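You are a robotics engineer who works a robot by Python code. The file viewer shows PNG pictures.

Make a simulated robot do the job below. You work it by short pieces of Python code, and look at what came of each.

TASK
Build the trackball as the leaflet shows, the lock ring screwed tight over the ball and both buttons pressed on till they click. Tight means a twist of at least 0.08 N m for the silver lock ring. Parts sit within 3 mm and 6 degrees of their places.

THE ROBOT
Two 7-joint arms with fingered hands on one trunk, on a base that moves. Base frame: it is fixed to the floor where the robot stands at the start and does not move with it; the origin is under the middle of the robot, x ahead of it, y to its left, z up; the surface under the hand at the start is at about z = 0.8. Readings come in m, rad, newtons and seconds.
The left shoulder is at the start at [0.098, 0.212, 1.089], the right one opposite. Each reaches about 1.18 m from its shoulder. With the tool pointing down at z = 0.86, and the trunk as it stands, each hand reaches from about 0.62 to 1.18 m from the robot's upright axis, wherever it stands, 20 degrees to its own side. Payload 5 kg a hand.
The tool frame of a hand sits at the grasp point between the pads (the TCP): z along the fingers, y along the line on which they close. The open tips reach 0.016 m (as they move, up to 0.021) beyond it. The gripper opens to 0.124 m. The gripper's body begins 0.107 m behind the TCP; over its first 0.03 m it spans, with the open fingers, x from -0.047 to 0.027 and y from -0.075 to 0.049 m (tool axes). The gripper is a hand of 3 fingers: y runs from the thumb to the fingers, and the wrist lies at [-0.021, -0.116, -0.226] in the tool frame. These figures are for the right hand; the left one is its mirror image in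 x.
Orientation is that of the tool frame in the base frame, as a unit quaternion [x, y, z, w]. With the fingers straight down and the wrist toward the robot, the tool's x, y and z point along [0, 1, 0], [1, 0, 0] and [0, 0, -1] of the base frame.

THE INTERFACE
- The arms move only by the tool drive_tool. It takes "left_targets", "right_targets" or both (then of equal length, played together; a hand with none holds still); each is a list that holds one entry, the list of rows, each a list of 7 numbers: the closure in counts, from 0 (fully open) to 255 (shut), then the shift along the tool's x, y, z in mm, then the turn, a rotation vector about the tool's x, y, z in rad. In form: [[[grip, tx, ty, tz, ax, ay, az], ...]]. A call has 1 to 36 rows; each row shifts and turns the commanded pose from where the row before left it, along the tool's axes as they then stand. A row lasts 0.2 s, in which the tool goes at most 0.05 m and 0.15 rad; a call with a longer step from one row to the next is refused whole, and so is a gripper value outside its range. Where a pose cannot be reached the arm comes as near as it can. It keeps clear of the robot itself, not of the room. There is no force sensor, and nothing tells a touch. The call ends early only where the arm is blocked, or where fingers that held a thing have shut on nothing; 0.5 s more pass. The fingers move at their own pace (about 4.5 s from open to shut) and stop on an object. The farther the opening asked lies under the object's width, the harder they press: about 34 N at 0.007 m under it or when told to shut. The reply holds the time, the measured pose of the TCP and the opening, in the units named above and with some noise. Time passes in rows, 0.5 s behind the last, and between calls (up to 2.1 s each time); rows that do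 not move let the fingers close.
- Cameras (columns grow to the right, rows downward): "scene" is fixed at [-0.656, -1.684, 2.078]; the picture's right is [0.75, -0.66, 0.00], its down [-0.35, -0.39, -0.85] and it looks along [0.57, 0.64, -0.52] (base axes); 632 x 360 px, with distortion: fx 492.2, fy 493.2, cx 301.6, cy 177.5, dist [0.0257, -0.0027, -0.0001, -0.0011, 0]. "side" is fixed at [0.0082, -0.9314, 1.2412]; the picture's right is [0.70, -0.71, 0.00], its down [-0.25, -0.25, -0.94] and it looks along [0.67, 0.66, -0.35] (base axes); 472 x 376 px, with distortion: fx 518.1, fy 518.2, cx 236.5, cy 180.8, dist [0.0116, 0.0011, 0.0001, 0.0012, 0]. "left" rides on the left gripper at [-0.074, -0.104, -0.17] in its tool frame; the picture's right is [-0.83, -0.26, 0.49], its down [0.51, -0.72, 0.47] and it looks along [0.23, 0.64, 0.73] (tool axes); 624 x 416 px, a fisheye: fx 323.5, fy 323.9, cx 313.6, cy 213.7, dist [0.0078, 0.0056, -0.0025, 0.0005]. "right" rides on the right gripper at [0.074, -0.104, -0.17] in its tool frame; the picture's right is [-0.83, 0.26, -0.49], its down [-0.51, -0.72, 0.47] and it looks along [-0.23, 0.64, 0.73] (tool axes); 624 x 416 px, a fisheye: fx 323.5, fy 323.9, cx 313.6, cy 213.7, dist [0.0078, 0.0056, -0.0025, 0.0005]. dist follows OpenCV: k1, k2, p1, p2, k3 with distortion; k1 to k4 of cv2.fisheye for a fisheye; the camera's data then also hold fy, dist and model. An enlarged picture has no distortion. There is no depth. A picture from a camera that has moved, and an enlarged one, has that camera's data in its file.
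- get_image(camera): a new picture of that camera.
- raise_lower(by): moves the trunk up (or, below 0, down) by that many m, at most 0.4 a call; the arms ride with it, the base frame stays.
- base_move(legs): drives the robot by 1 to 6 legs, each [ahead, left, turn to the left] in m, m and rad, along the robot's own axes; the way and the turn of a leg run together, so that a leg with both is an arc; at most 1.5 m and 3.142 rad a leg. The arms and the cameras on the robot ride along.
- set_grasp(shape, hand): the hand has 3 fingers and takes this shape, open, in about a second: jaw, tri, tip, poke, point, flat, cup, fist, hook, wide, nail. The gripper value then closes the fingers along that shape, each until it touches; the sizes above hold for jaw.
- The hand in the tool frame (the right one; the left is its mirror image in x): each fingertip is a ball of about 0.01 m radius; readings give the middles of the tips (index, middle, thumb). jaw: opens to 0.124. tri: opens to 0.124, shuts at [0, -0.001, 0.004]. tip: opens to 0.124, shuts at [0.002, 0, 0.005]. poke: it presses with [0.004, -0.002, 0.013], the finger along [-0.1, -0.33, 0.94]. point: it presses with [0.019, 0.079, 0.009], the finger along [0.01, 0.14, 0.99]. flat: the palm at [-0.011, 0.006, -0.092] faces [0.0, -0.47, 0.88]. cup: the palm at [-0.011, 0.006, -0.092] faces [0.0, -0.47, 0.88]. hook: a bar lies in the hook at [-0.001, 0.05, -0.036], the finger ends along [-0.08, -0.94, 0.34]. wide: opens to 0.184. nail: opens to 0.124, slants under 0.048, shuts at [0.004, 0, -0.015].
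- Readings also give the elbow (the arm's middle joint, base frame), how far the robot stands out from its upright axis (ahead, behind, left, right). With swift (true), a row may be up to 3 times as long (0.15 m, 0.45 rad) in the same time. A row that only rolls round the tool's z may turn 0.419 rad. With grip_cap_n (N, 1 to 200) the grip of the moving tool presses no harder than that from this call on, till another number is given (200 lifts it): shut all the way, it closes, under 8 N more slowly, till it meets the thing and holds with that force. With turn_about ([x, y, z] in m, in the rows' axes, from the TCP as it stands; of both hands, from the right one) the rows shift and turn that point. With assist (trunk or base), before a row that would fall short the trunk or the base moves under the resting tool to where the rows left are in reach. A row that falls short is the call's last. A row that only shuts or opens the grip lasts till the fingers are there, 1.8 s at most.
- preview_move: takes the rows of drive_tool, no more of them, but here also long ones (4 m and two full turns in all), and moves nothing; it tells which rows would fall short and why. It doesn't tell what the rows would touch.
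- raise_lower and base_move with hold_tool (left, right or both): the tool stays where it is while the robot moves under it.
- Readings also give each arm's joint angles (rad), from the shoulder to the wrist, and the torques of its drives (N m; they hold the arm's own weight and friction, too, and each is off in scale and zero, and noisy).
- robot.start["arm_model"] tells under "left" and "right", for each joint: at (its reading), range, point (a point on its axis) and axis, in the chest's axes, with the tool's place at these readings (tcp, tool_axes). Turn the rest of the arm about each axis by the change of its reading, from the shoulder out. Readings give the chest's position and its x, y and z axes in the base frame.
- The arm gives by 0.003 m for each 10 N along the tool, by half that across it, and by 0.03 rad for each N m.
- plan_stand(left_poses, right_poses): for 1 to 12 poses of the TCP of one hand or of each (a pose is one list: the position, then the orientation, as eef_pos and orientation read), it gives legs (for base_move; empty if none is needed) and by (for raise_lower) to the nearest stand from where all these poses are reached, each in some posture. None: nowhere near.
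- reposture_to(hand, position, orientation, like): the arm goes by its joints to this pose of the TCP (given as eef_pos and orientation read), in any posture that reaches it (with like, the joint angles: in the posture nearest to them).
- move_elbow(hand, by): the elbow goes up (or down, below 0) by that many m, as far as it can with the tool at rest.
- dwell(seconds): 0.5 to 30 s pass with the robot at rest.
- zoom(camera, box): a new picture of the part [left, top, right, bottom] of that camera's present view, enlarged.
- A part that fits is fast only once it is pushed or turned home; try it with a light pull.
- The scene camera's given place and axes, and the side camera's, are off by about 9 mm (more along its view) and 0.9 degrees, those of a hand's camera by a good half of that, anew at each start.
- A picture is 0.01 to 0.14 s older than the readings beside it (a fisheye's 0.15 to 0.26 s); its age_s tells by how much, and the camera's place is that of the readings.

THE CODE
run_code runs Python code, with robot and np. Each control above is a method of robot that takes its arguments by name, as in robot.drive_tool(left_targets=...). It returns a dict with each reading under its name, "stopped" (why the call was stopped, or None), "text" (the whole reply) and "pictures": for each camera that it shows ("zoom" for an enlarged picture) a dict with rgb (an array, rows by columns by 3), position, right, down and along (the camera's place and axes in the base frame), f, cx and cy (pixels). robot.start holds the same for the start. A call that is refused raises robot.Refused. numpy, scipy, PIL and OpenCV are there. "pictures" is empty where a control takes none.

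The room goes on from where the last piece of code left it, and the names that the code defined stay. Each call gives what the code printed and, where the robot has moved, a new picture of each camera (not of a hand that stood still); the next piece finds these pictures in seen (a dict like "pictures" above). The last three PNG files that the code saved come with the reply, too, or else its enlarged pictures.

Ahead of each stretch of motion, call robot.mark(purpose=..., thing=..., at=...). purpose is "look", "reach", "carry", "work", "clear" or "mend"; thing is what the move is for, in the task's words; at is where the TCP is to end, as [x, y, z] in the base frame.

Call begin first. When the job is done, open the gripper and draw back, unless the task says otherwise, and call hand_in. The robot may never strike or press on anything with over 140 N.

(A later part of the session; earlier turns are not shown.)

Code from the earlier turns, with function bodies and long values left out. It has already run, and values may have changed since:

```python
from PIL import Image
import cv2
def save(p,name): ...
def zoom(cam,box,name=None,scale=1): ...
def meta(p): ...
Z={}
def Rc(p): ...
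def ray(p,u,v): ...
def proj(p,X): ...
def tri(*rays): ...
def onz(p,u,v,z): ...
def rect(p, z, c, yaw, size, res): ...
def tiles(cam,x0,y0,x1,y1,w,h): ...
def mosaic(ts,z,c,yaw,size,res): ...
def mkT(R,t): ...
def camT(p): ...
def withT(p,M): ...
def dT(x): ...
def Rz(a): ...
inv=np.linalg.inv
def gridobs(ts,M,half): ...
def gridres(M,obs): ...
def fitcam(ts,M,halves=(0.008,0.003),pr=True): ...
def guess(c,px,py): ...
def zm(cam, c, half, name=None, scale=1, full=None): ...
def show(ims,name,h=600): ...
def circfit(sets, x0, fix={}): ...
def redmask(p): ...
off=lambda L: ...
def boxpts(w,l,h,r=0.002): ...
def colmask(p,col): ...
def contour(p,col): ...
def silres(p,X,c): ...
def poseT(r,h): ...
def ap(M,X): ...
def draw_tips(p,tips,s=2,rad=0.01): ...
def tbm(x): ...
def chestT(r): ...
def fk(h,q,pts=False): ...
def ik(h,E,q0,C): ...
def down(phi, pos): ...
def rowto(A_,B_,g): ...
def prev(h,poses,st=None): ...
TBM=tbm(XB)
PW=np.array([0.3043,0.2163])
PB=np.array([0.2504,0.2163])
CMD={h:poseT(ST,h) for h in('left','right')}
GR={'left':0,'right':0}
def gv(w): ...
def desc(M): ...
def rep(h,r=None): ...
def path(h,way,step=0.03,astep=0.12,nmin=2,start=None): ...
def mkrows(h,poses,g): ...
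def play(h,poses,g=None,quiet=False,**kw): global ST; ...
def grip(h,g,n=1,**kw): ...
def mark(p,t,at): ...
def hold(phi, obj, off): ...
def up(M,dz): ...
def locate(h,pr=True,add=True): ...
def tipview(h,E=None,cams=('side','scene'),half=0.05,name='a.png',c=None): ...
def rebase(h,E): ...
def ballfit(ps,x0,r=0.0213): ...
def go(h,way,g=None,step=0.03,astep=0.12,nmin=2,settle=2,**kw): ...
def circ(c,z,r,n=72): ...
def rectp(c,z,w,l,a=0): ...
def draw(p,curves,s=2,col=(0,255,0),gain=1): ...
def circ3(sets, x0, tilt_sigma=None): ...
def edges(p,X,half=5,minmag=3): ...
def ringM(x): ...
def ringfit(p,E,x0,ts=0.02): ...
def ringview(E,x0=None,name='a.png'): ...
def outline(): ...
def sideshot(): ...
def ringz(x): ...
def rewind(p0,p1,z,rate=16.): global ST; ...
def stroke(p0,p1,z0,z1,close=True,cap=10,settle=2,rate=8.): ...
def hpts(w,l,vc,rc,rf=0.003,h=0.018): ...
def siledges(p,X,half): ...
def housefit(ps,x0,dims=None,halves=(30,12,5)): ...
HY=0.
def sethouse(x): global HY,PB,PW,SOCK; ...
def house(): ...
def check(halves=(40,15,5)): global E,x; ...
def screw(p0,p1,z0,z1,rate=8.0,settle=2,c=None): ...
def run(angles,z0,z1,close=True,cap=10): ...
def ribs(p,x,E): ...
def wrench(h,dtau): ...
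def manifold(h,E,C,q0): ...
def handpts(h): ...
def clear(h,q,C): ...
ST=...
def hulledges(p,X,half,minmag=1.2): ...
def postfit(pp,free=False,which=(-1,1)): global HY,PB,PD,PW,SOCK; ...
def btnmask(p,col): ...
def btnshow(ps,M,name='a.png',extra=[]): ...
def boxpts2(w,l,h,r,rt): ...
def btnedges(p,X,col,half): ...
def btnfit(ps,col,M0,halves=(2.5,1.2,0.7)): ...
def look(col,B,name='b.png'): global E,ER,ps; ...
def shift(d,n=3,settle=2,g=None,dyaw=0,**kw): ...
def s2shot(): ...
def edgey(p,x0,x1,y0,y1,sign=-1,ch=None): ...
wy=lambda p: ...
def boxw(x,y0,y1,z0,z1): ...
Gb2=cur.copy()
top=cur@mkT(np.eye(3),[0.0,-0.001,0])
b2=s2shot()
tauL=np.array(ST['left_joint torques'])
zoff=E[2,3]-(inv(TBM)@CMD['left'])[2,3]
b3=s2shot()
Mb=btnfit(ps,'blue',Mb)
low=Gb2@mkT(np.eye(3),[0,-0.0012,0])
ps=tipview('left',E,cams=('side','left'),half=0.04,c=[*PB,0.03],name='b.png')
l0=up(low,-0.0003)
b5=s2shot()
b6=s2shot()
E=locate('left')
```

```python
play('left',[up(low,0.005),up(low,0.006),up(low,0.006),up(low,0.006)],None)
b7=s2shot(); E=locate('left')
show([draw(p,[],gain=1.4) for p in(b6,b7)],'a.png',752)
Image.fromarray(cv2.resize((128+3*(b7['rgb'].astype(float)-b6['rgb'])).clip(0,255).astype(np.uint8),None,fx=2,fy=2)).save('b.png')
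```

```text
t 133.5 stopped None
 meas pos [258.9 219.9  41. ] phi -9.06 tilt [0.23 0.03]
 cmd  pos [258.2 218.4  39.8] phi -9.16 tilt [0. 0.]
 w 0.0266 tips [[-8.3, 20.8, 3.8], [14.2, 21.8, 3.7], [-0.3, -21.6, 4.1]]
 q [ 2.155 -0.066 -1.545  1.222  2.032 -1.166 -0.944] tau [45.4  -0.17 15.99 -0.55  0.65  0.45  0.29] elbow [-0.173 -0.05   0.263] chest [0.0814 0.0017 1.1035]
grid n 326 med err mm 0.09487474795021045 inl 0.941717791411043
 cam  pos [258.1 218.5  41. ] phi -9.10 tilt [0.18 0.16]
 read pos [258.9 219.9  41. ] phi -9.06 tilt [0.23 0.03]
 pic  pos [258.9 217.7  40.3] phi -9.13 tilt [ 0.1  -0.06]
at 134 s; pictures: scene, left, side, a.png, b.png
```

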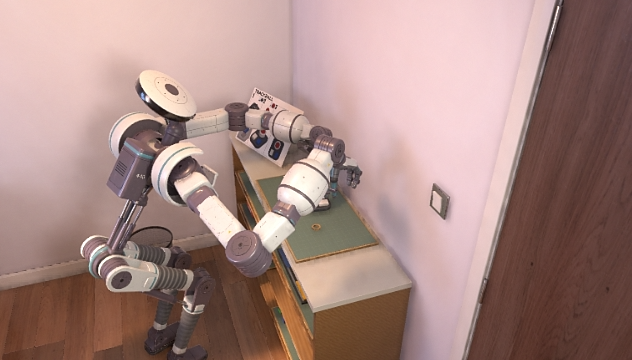

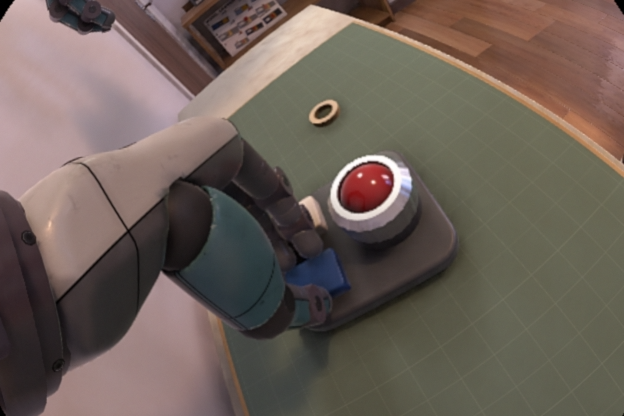

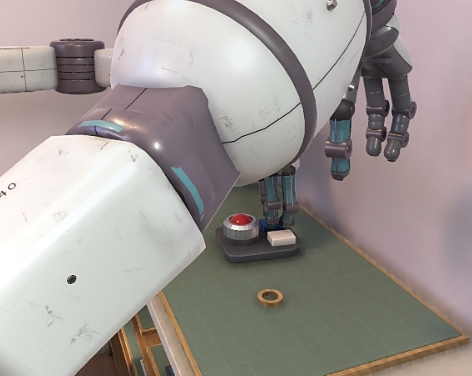

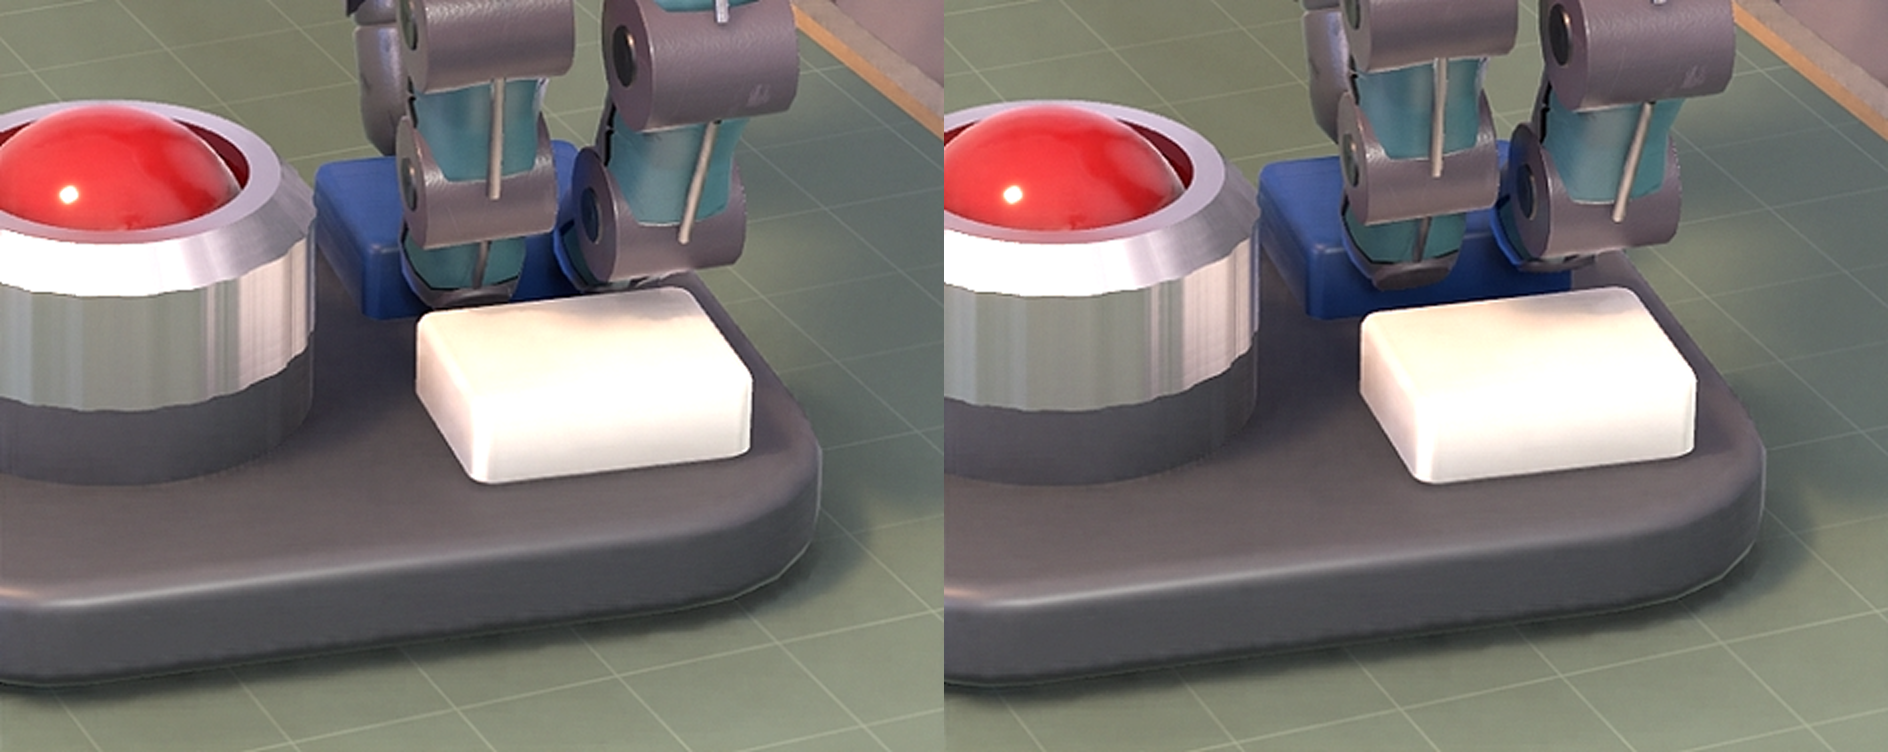

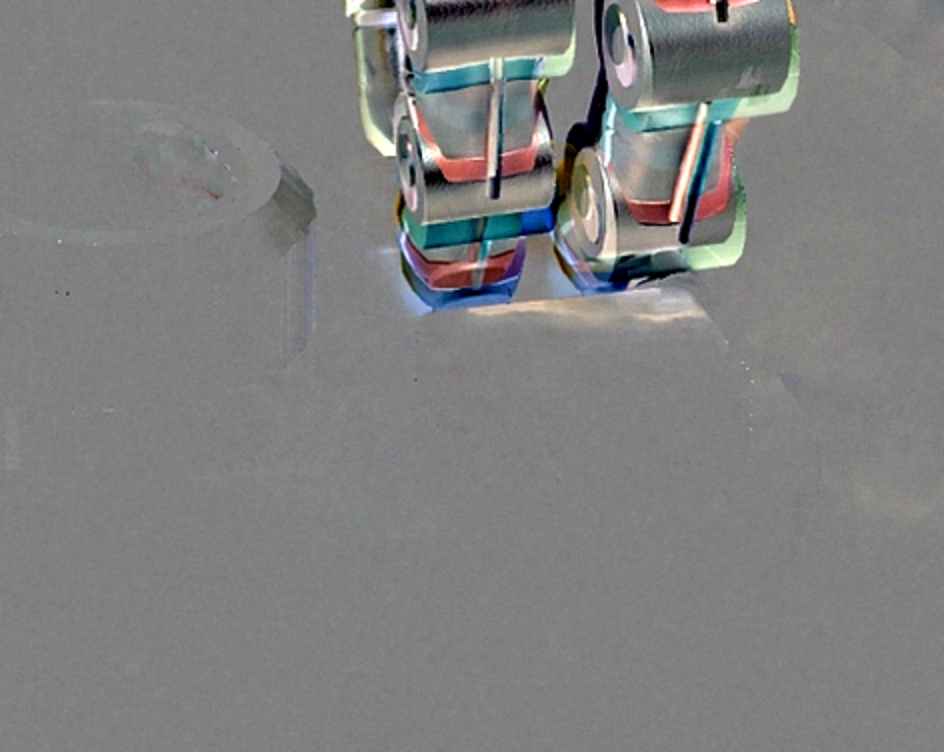

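```python
cur=inv(TBM)@CMD['left']
def tl(M,dx,dy,z):
    N=M@mkT(np.eye(3),[dx,dy,0]); N[2,3]=z; return N
g2=tl(low,0.016,-0.0018,0.0332)
mark('work','blue button',g2[:3,3])
play('left',[cur,tl(low,0.008,-0.001,0.040),tl(low,0.016,-0.0018,0.039),tl(low,0.016,-0.0018,0.036),g2,g2,g2],gv(0.034),grip_cap_n=8)
E=locate('left')
ps=tipview('left',E,cams=('side','left'),half=0.04,c=[*PB,0.03],name='b.png')
```

```text
t 136.2 stopped None
 meas pos [258.1 234.8  33.6] phi -9.17 tilt [0.23 0.03]
 cmd  pos [259.  234.5  33.2] phi -9.16 tilt [0. 0.]
 w 0.0341 tips [[-6.9, 27.0, 5.0], [14.7, 27.2, 3.9], [0.2, -28.5, 4.7]]
 q [ 2.147 -0.094 -1.55   1.154  2.044 -1.178 -0.988] tau [45.4  -0.12 14.98 -1.3   0.45  0.53  0.35] elbow [-0.16  -0.047  0.262] chest [0.0815 0.0007 1.105 ]
grid n 330 med err mm 0.09977086098761356 inl 0.9242424242424242
 cam  pos [258.2 233.9  34.1] phi -9.14 tilt [0.21 0.1 ]
 read pos [258.1 234.8  33.6] phi -9.17 tilt [0.23 0.03]
 pic  pos [259.8 234.9  33.6] phi -9.23 tilt [ 0.11 -0.12]
tips [[283.8, 222.8, 29.1], [287.4, 244.1, 30.3], [230.2, 238.6, 29.3]]
at 136 s; pictures: scene, left, side, b.png
```

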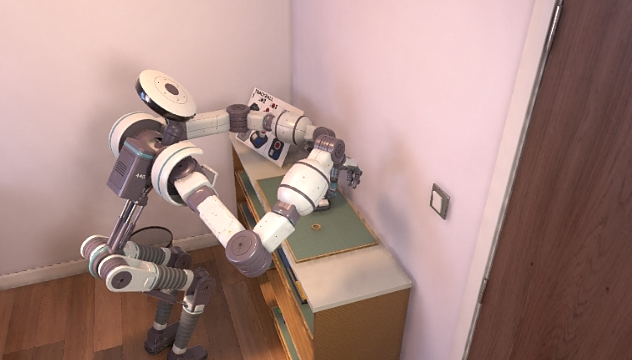

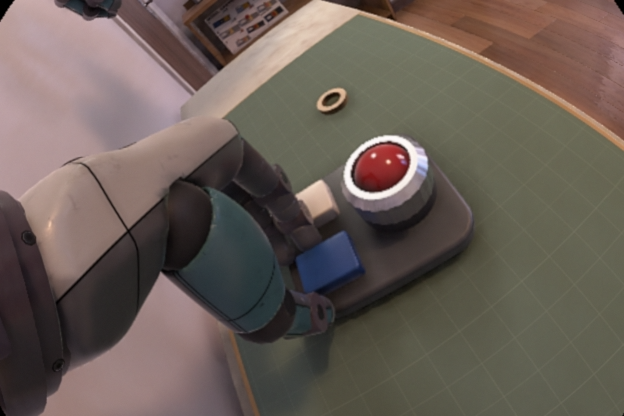

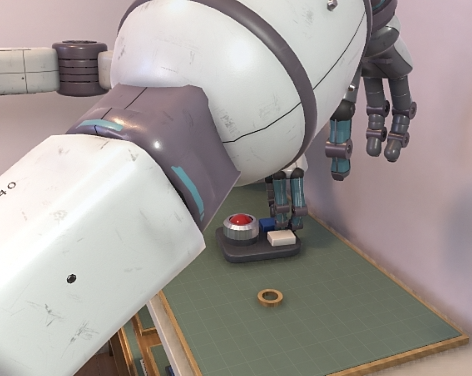

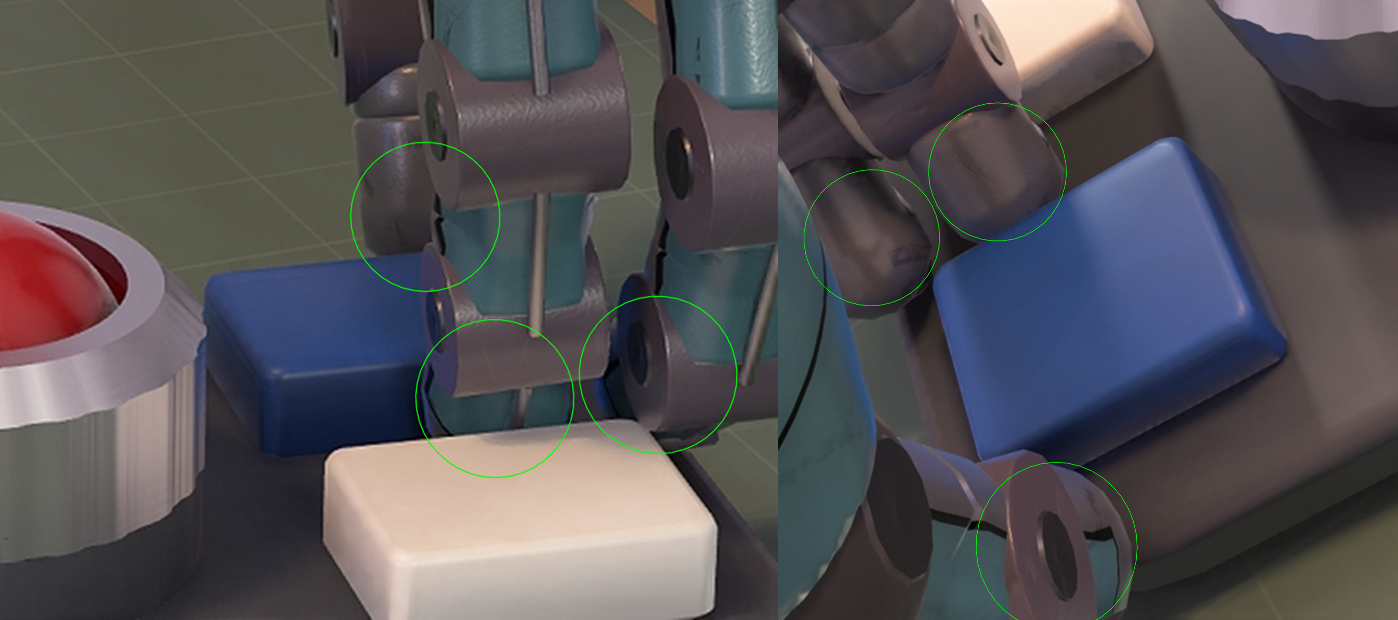

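```python
g3=tl(g2,0,0.0006,0.0332)
play('left',[g3,g3],[GR['left'],gv(0.022)],grip_cap_n=8,quiet=True)
b5=s2shot()
play('left',[up(g3,0.0016),up(g3,0.003),up(g3,0.003),up(g3,0.003)],None)
b6=s2shot(); E=locate('left')
show([draw(p,[],gain=1.4) for p in(b5,b6)],'a.png',752)
Image.fromarray(cv2.resize((128+3*(b6['rgb'].astype(float)-b5['rgb'])).clip(0,255).astype(np.uint8),None,fx=2,fy=2)).save('b.png')
```

```text
t 138.3 stopped None
 meas pos [257.5 234.1  35.7] phi -9.06 tilt [0.23 0.03]
 cmd  pos [259.6 234.4  36.2] phi -9.16 tilt [0. 0.]
 w 0.028 tips [[-7.2, 27.2, 4.4], [14.6, 19.8, 4.1], [-0.1, -22.3, 3.5]]
 q [ 2.149 -0.093 -1.548  1.159  2.042 -1.18  -0.983] tau [47.04 -1.71 16.14 -0.82  1.18  0.34  0.4 ] elbow [-0.162 -0.046  0.261] chest [0.0818 0.0007 1.1049]
grid n 336 med err mm 0.09415863787193973 inl 0.9345238095238095
 cam  pos [257.7 234.   35.8] phi -9.06 tilt [0.18 0.14]
 read pos [257.5 234.1  35.7] phi -9.06 tilt [0.23 0.03]
 pic  pos [258.7 234.2  36.2] phi -9.09 tilt [ 0.21 -0.01]
at 138 s; pictures: scene, left, side, a.png, b.png
```

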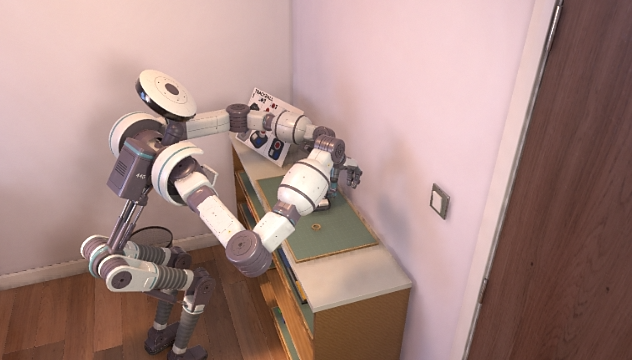

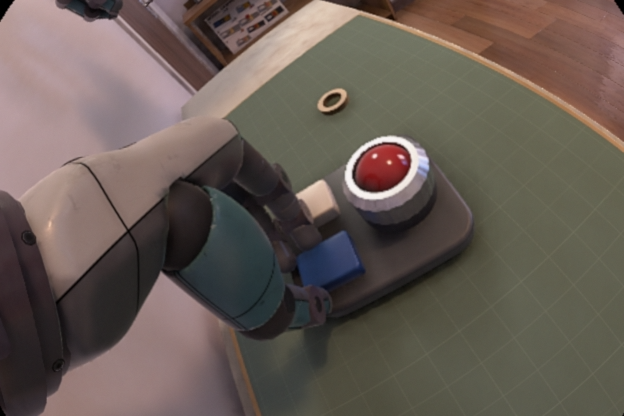

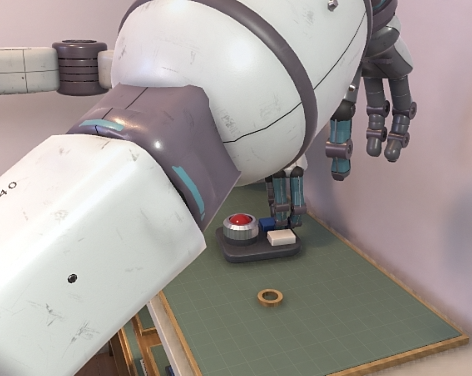

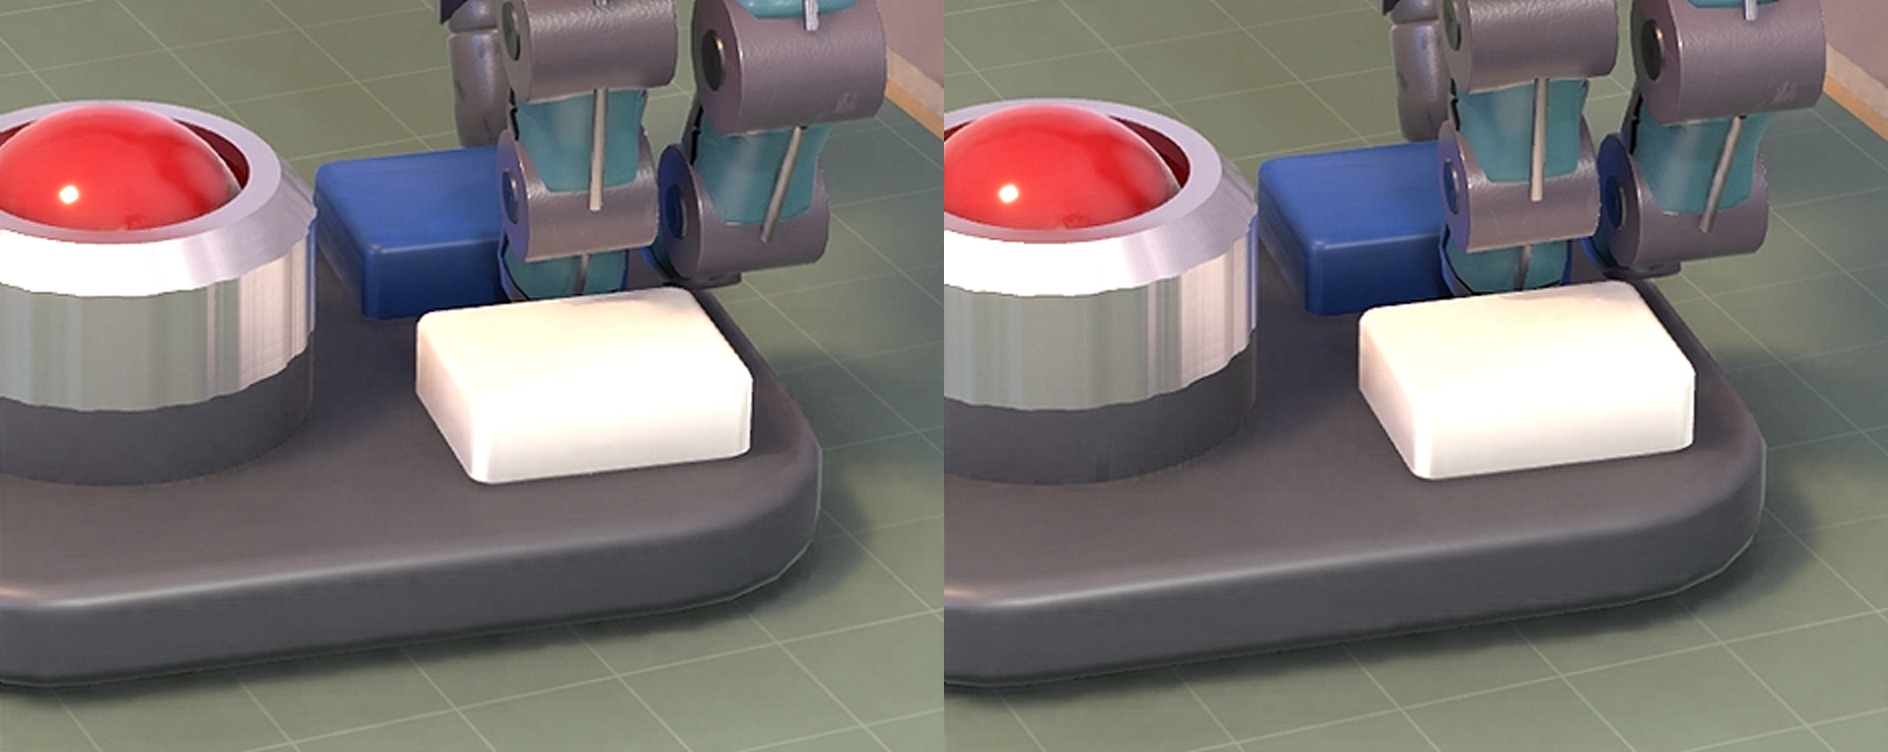

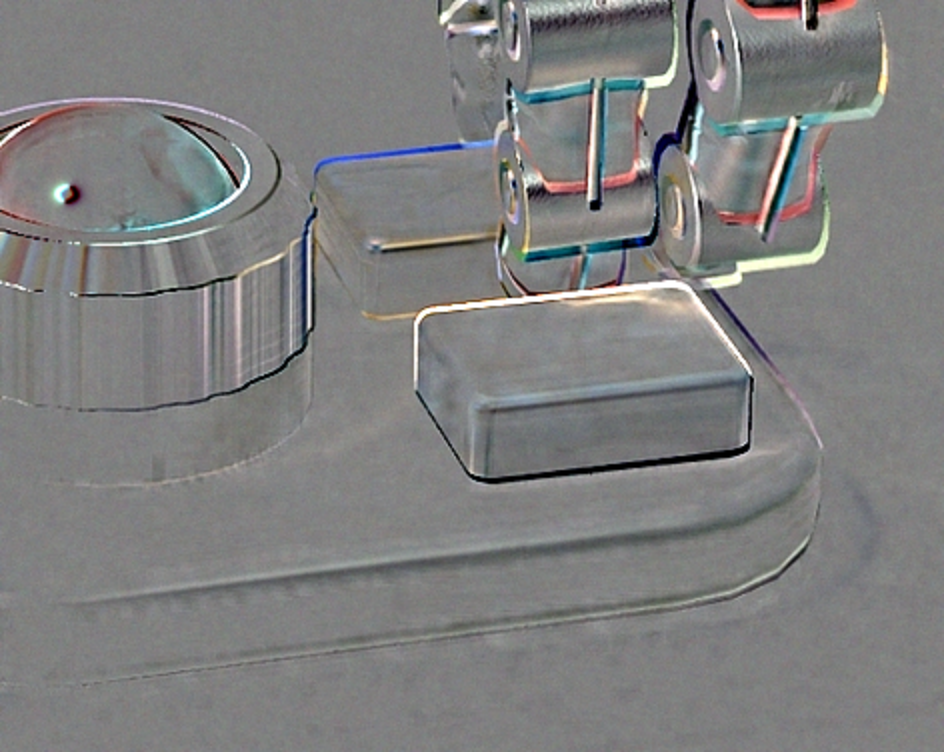

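```python
end=down(5,[0.16,0.19,0.19])
mark('clear','blue button',end[:3,3])
P=path('left',[up(g3,0.03),end],step=0.028,start=g3)
gs=[gv(0.035) if p[2,3]<0.06 else gv(0.08) for p in P]
play('left',[up(g3,0.0015),g3,g3,g3]+P+[end]*2,[GR['left']]*3+[gv(0.035)]+gs+[gv(0.08)]*2)
print(clear('left',np.array(ST['left_joint angles']),chestT(ST)))
E=locate('left'); ER=locate('right')
for col,c in(('white',PW),('blue',PB)):
    ps=[zm(k,[*c,0.025],0.04) for k in('side','right','left')]
    M=btnfit(ps,col,mkT(Rz(HY),[*c,0.0183]),halves=(1.2,0.7)); print('off',(M[:2,3]-c)*1e3)
fv=[zm(k,[0.279,0.18,0.025],0.085 if k!='side' else 0.065) for k in('side','right','left')]
show([draw(p,[],gain=1.2) for p in fv],'a.png',600)
lf=zoom('scene',[225,85,325,170]); show([Z['leaf_c']['rgb'],lf['rgb']],'b.png',500)
```

```text
t 142.3 stopped None
 meas pos [161.5 190.5 192.8] phi 4.69 tilt [-0.17  0.2 ]
 cmd  pos [160. 190. 190.] phi 5.00 tilt [0. 0.]
 w 0.0786 tips [[-8.7, 49.7, 5.3], [14.7, 48.3, 4.9], [1.1, -51.1, 2.5]]
 q [ 2.36   0.175 -1.492  1.464  2.086 -1.157 -0.637] tau [43.53  1.92 16.19 -2.92  0.7   0.92  0.14] elbow [-0.277 -0.096  0.358] chest [ 0.0809 -0.0002  1.1038]
leaf 0.166 hand-leaf 0.214 table 0.280 wall 0.099 hand vmax 0.235 elbow [-0.28 -0.1   0.36] q [ 2.36  0.18 -1.49  1.46  2.09 -1.16 -0.64]
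grid n 562 med err mm 0.09322025530096589 inl 0.9466192170818505
 cam  pos [160.6 190.1 191.5] phi 4.81 tilt [0.01 0.2 ]
 read pos [161.5 190.5 192.8] phi 4.69 tilt [-0.17  0.2 ]
 pic  pos [161.1 192.9 191.6] phi 4.73 tilt [ 0.02 -0.02]
grid n 674 med err mm 0.10430780063321043 inl 0.9821958456973294
 cam  pos [534.3 200.9 238.9] phi 117.98 tilt [0.08 0.03]
 read pos [535.6 200.  238.5] phi 117.82 tilt [0.04 0.11]
 pic  pos [535.1 201.2 237.6] phi 118.01 tilt [0.09 0.06]
white at [311.19 212.93  18.45] yaw,about v,about u [-8.84 -0.51 -0.03] inl 578 / 692
off [0.931  0.1289]
blue at [257.83 220.57  18.26] yaw,about v,about u [-9.34 -0.37 -0.2 ] inl 502 / 592
off [1.035  0.1937]
at 142 s; pictures: scene, left, side, a.png, b.png
```

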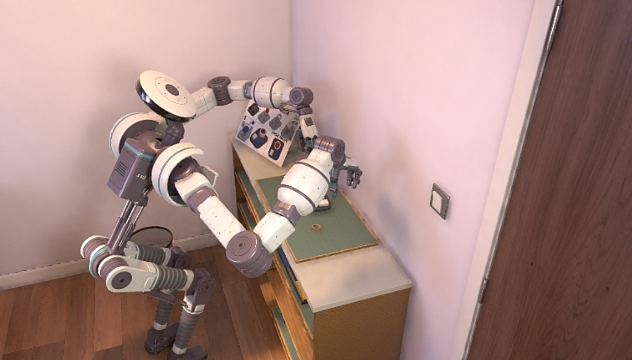

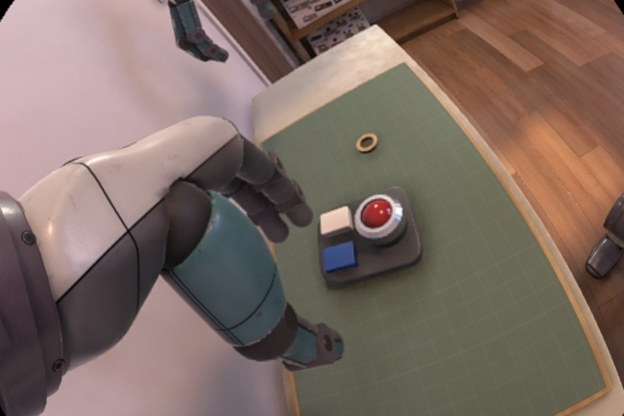

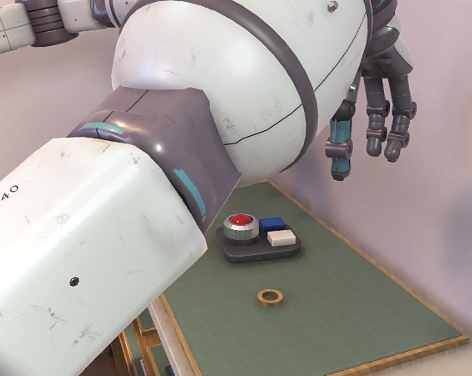

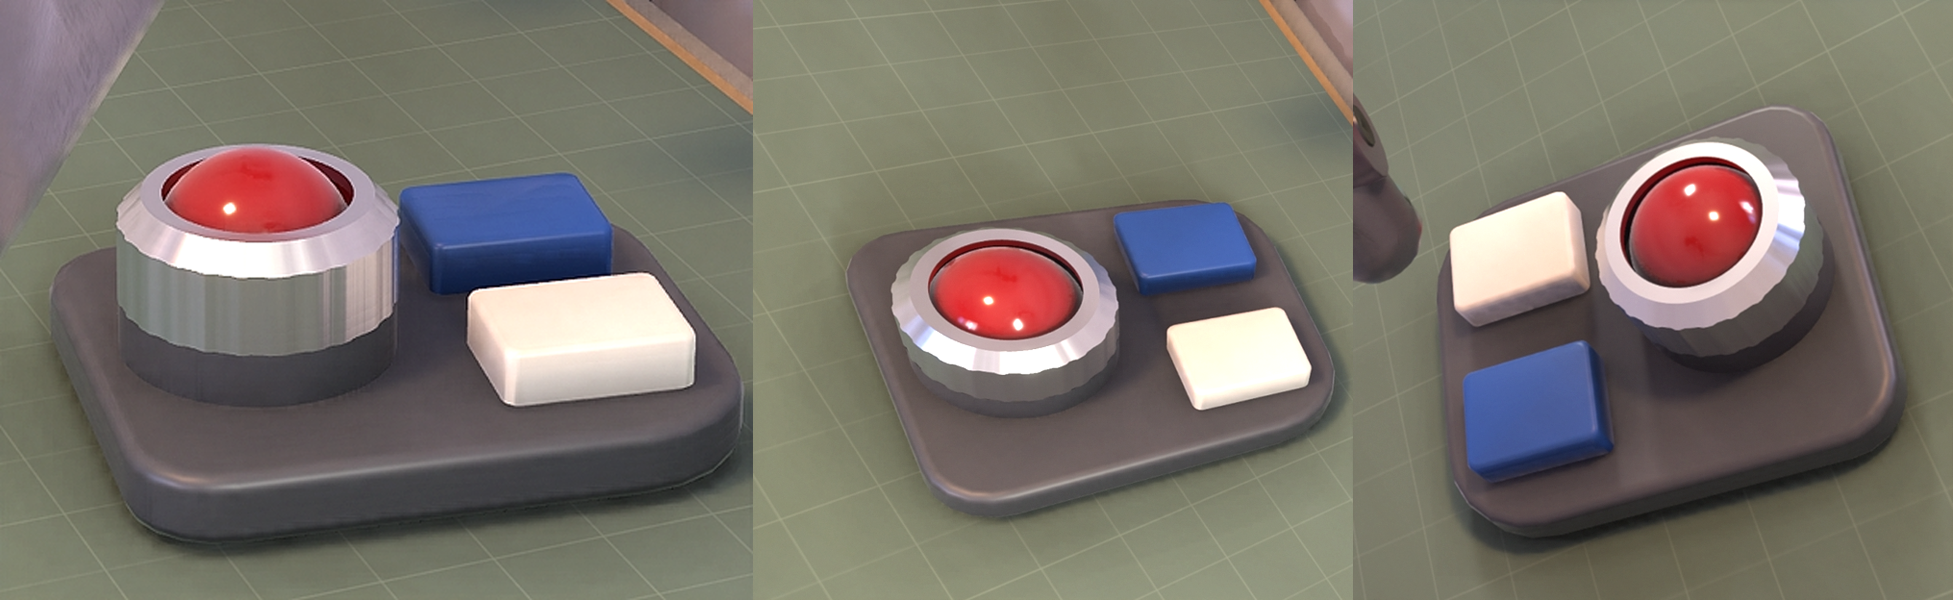

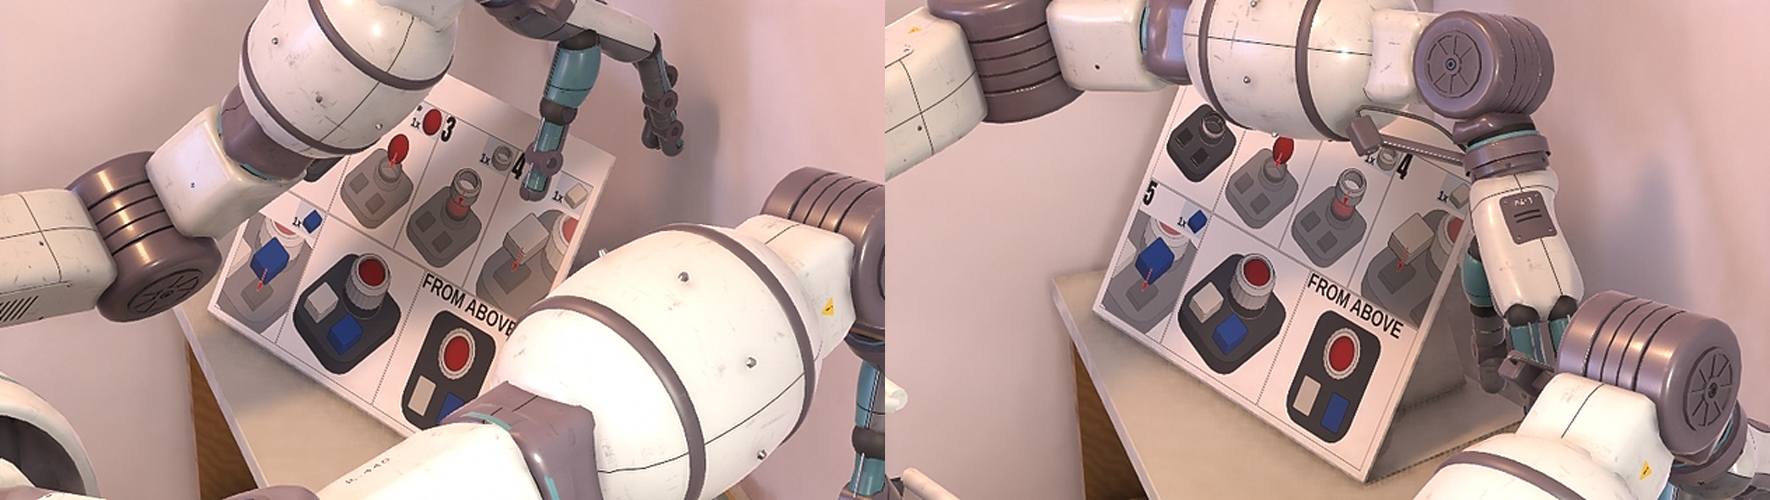

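Request:
hand_in()

```text
Handed in.
```

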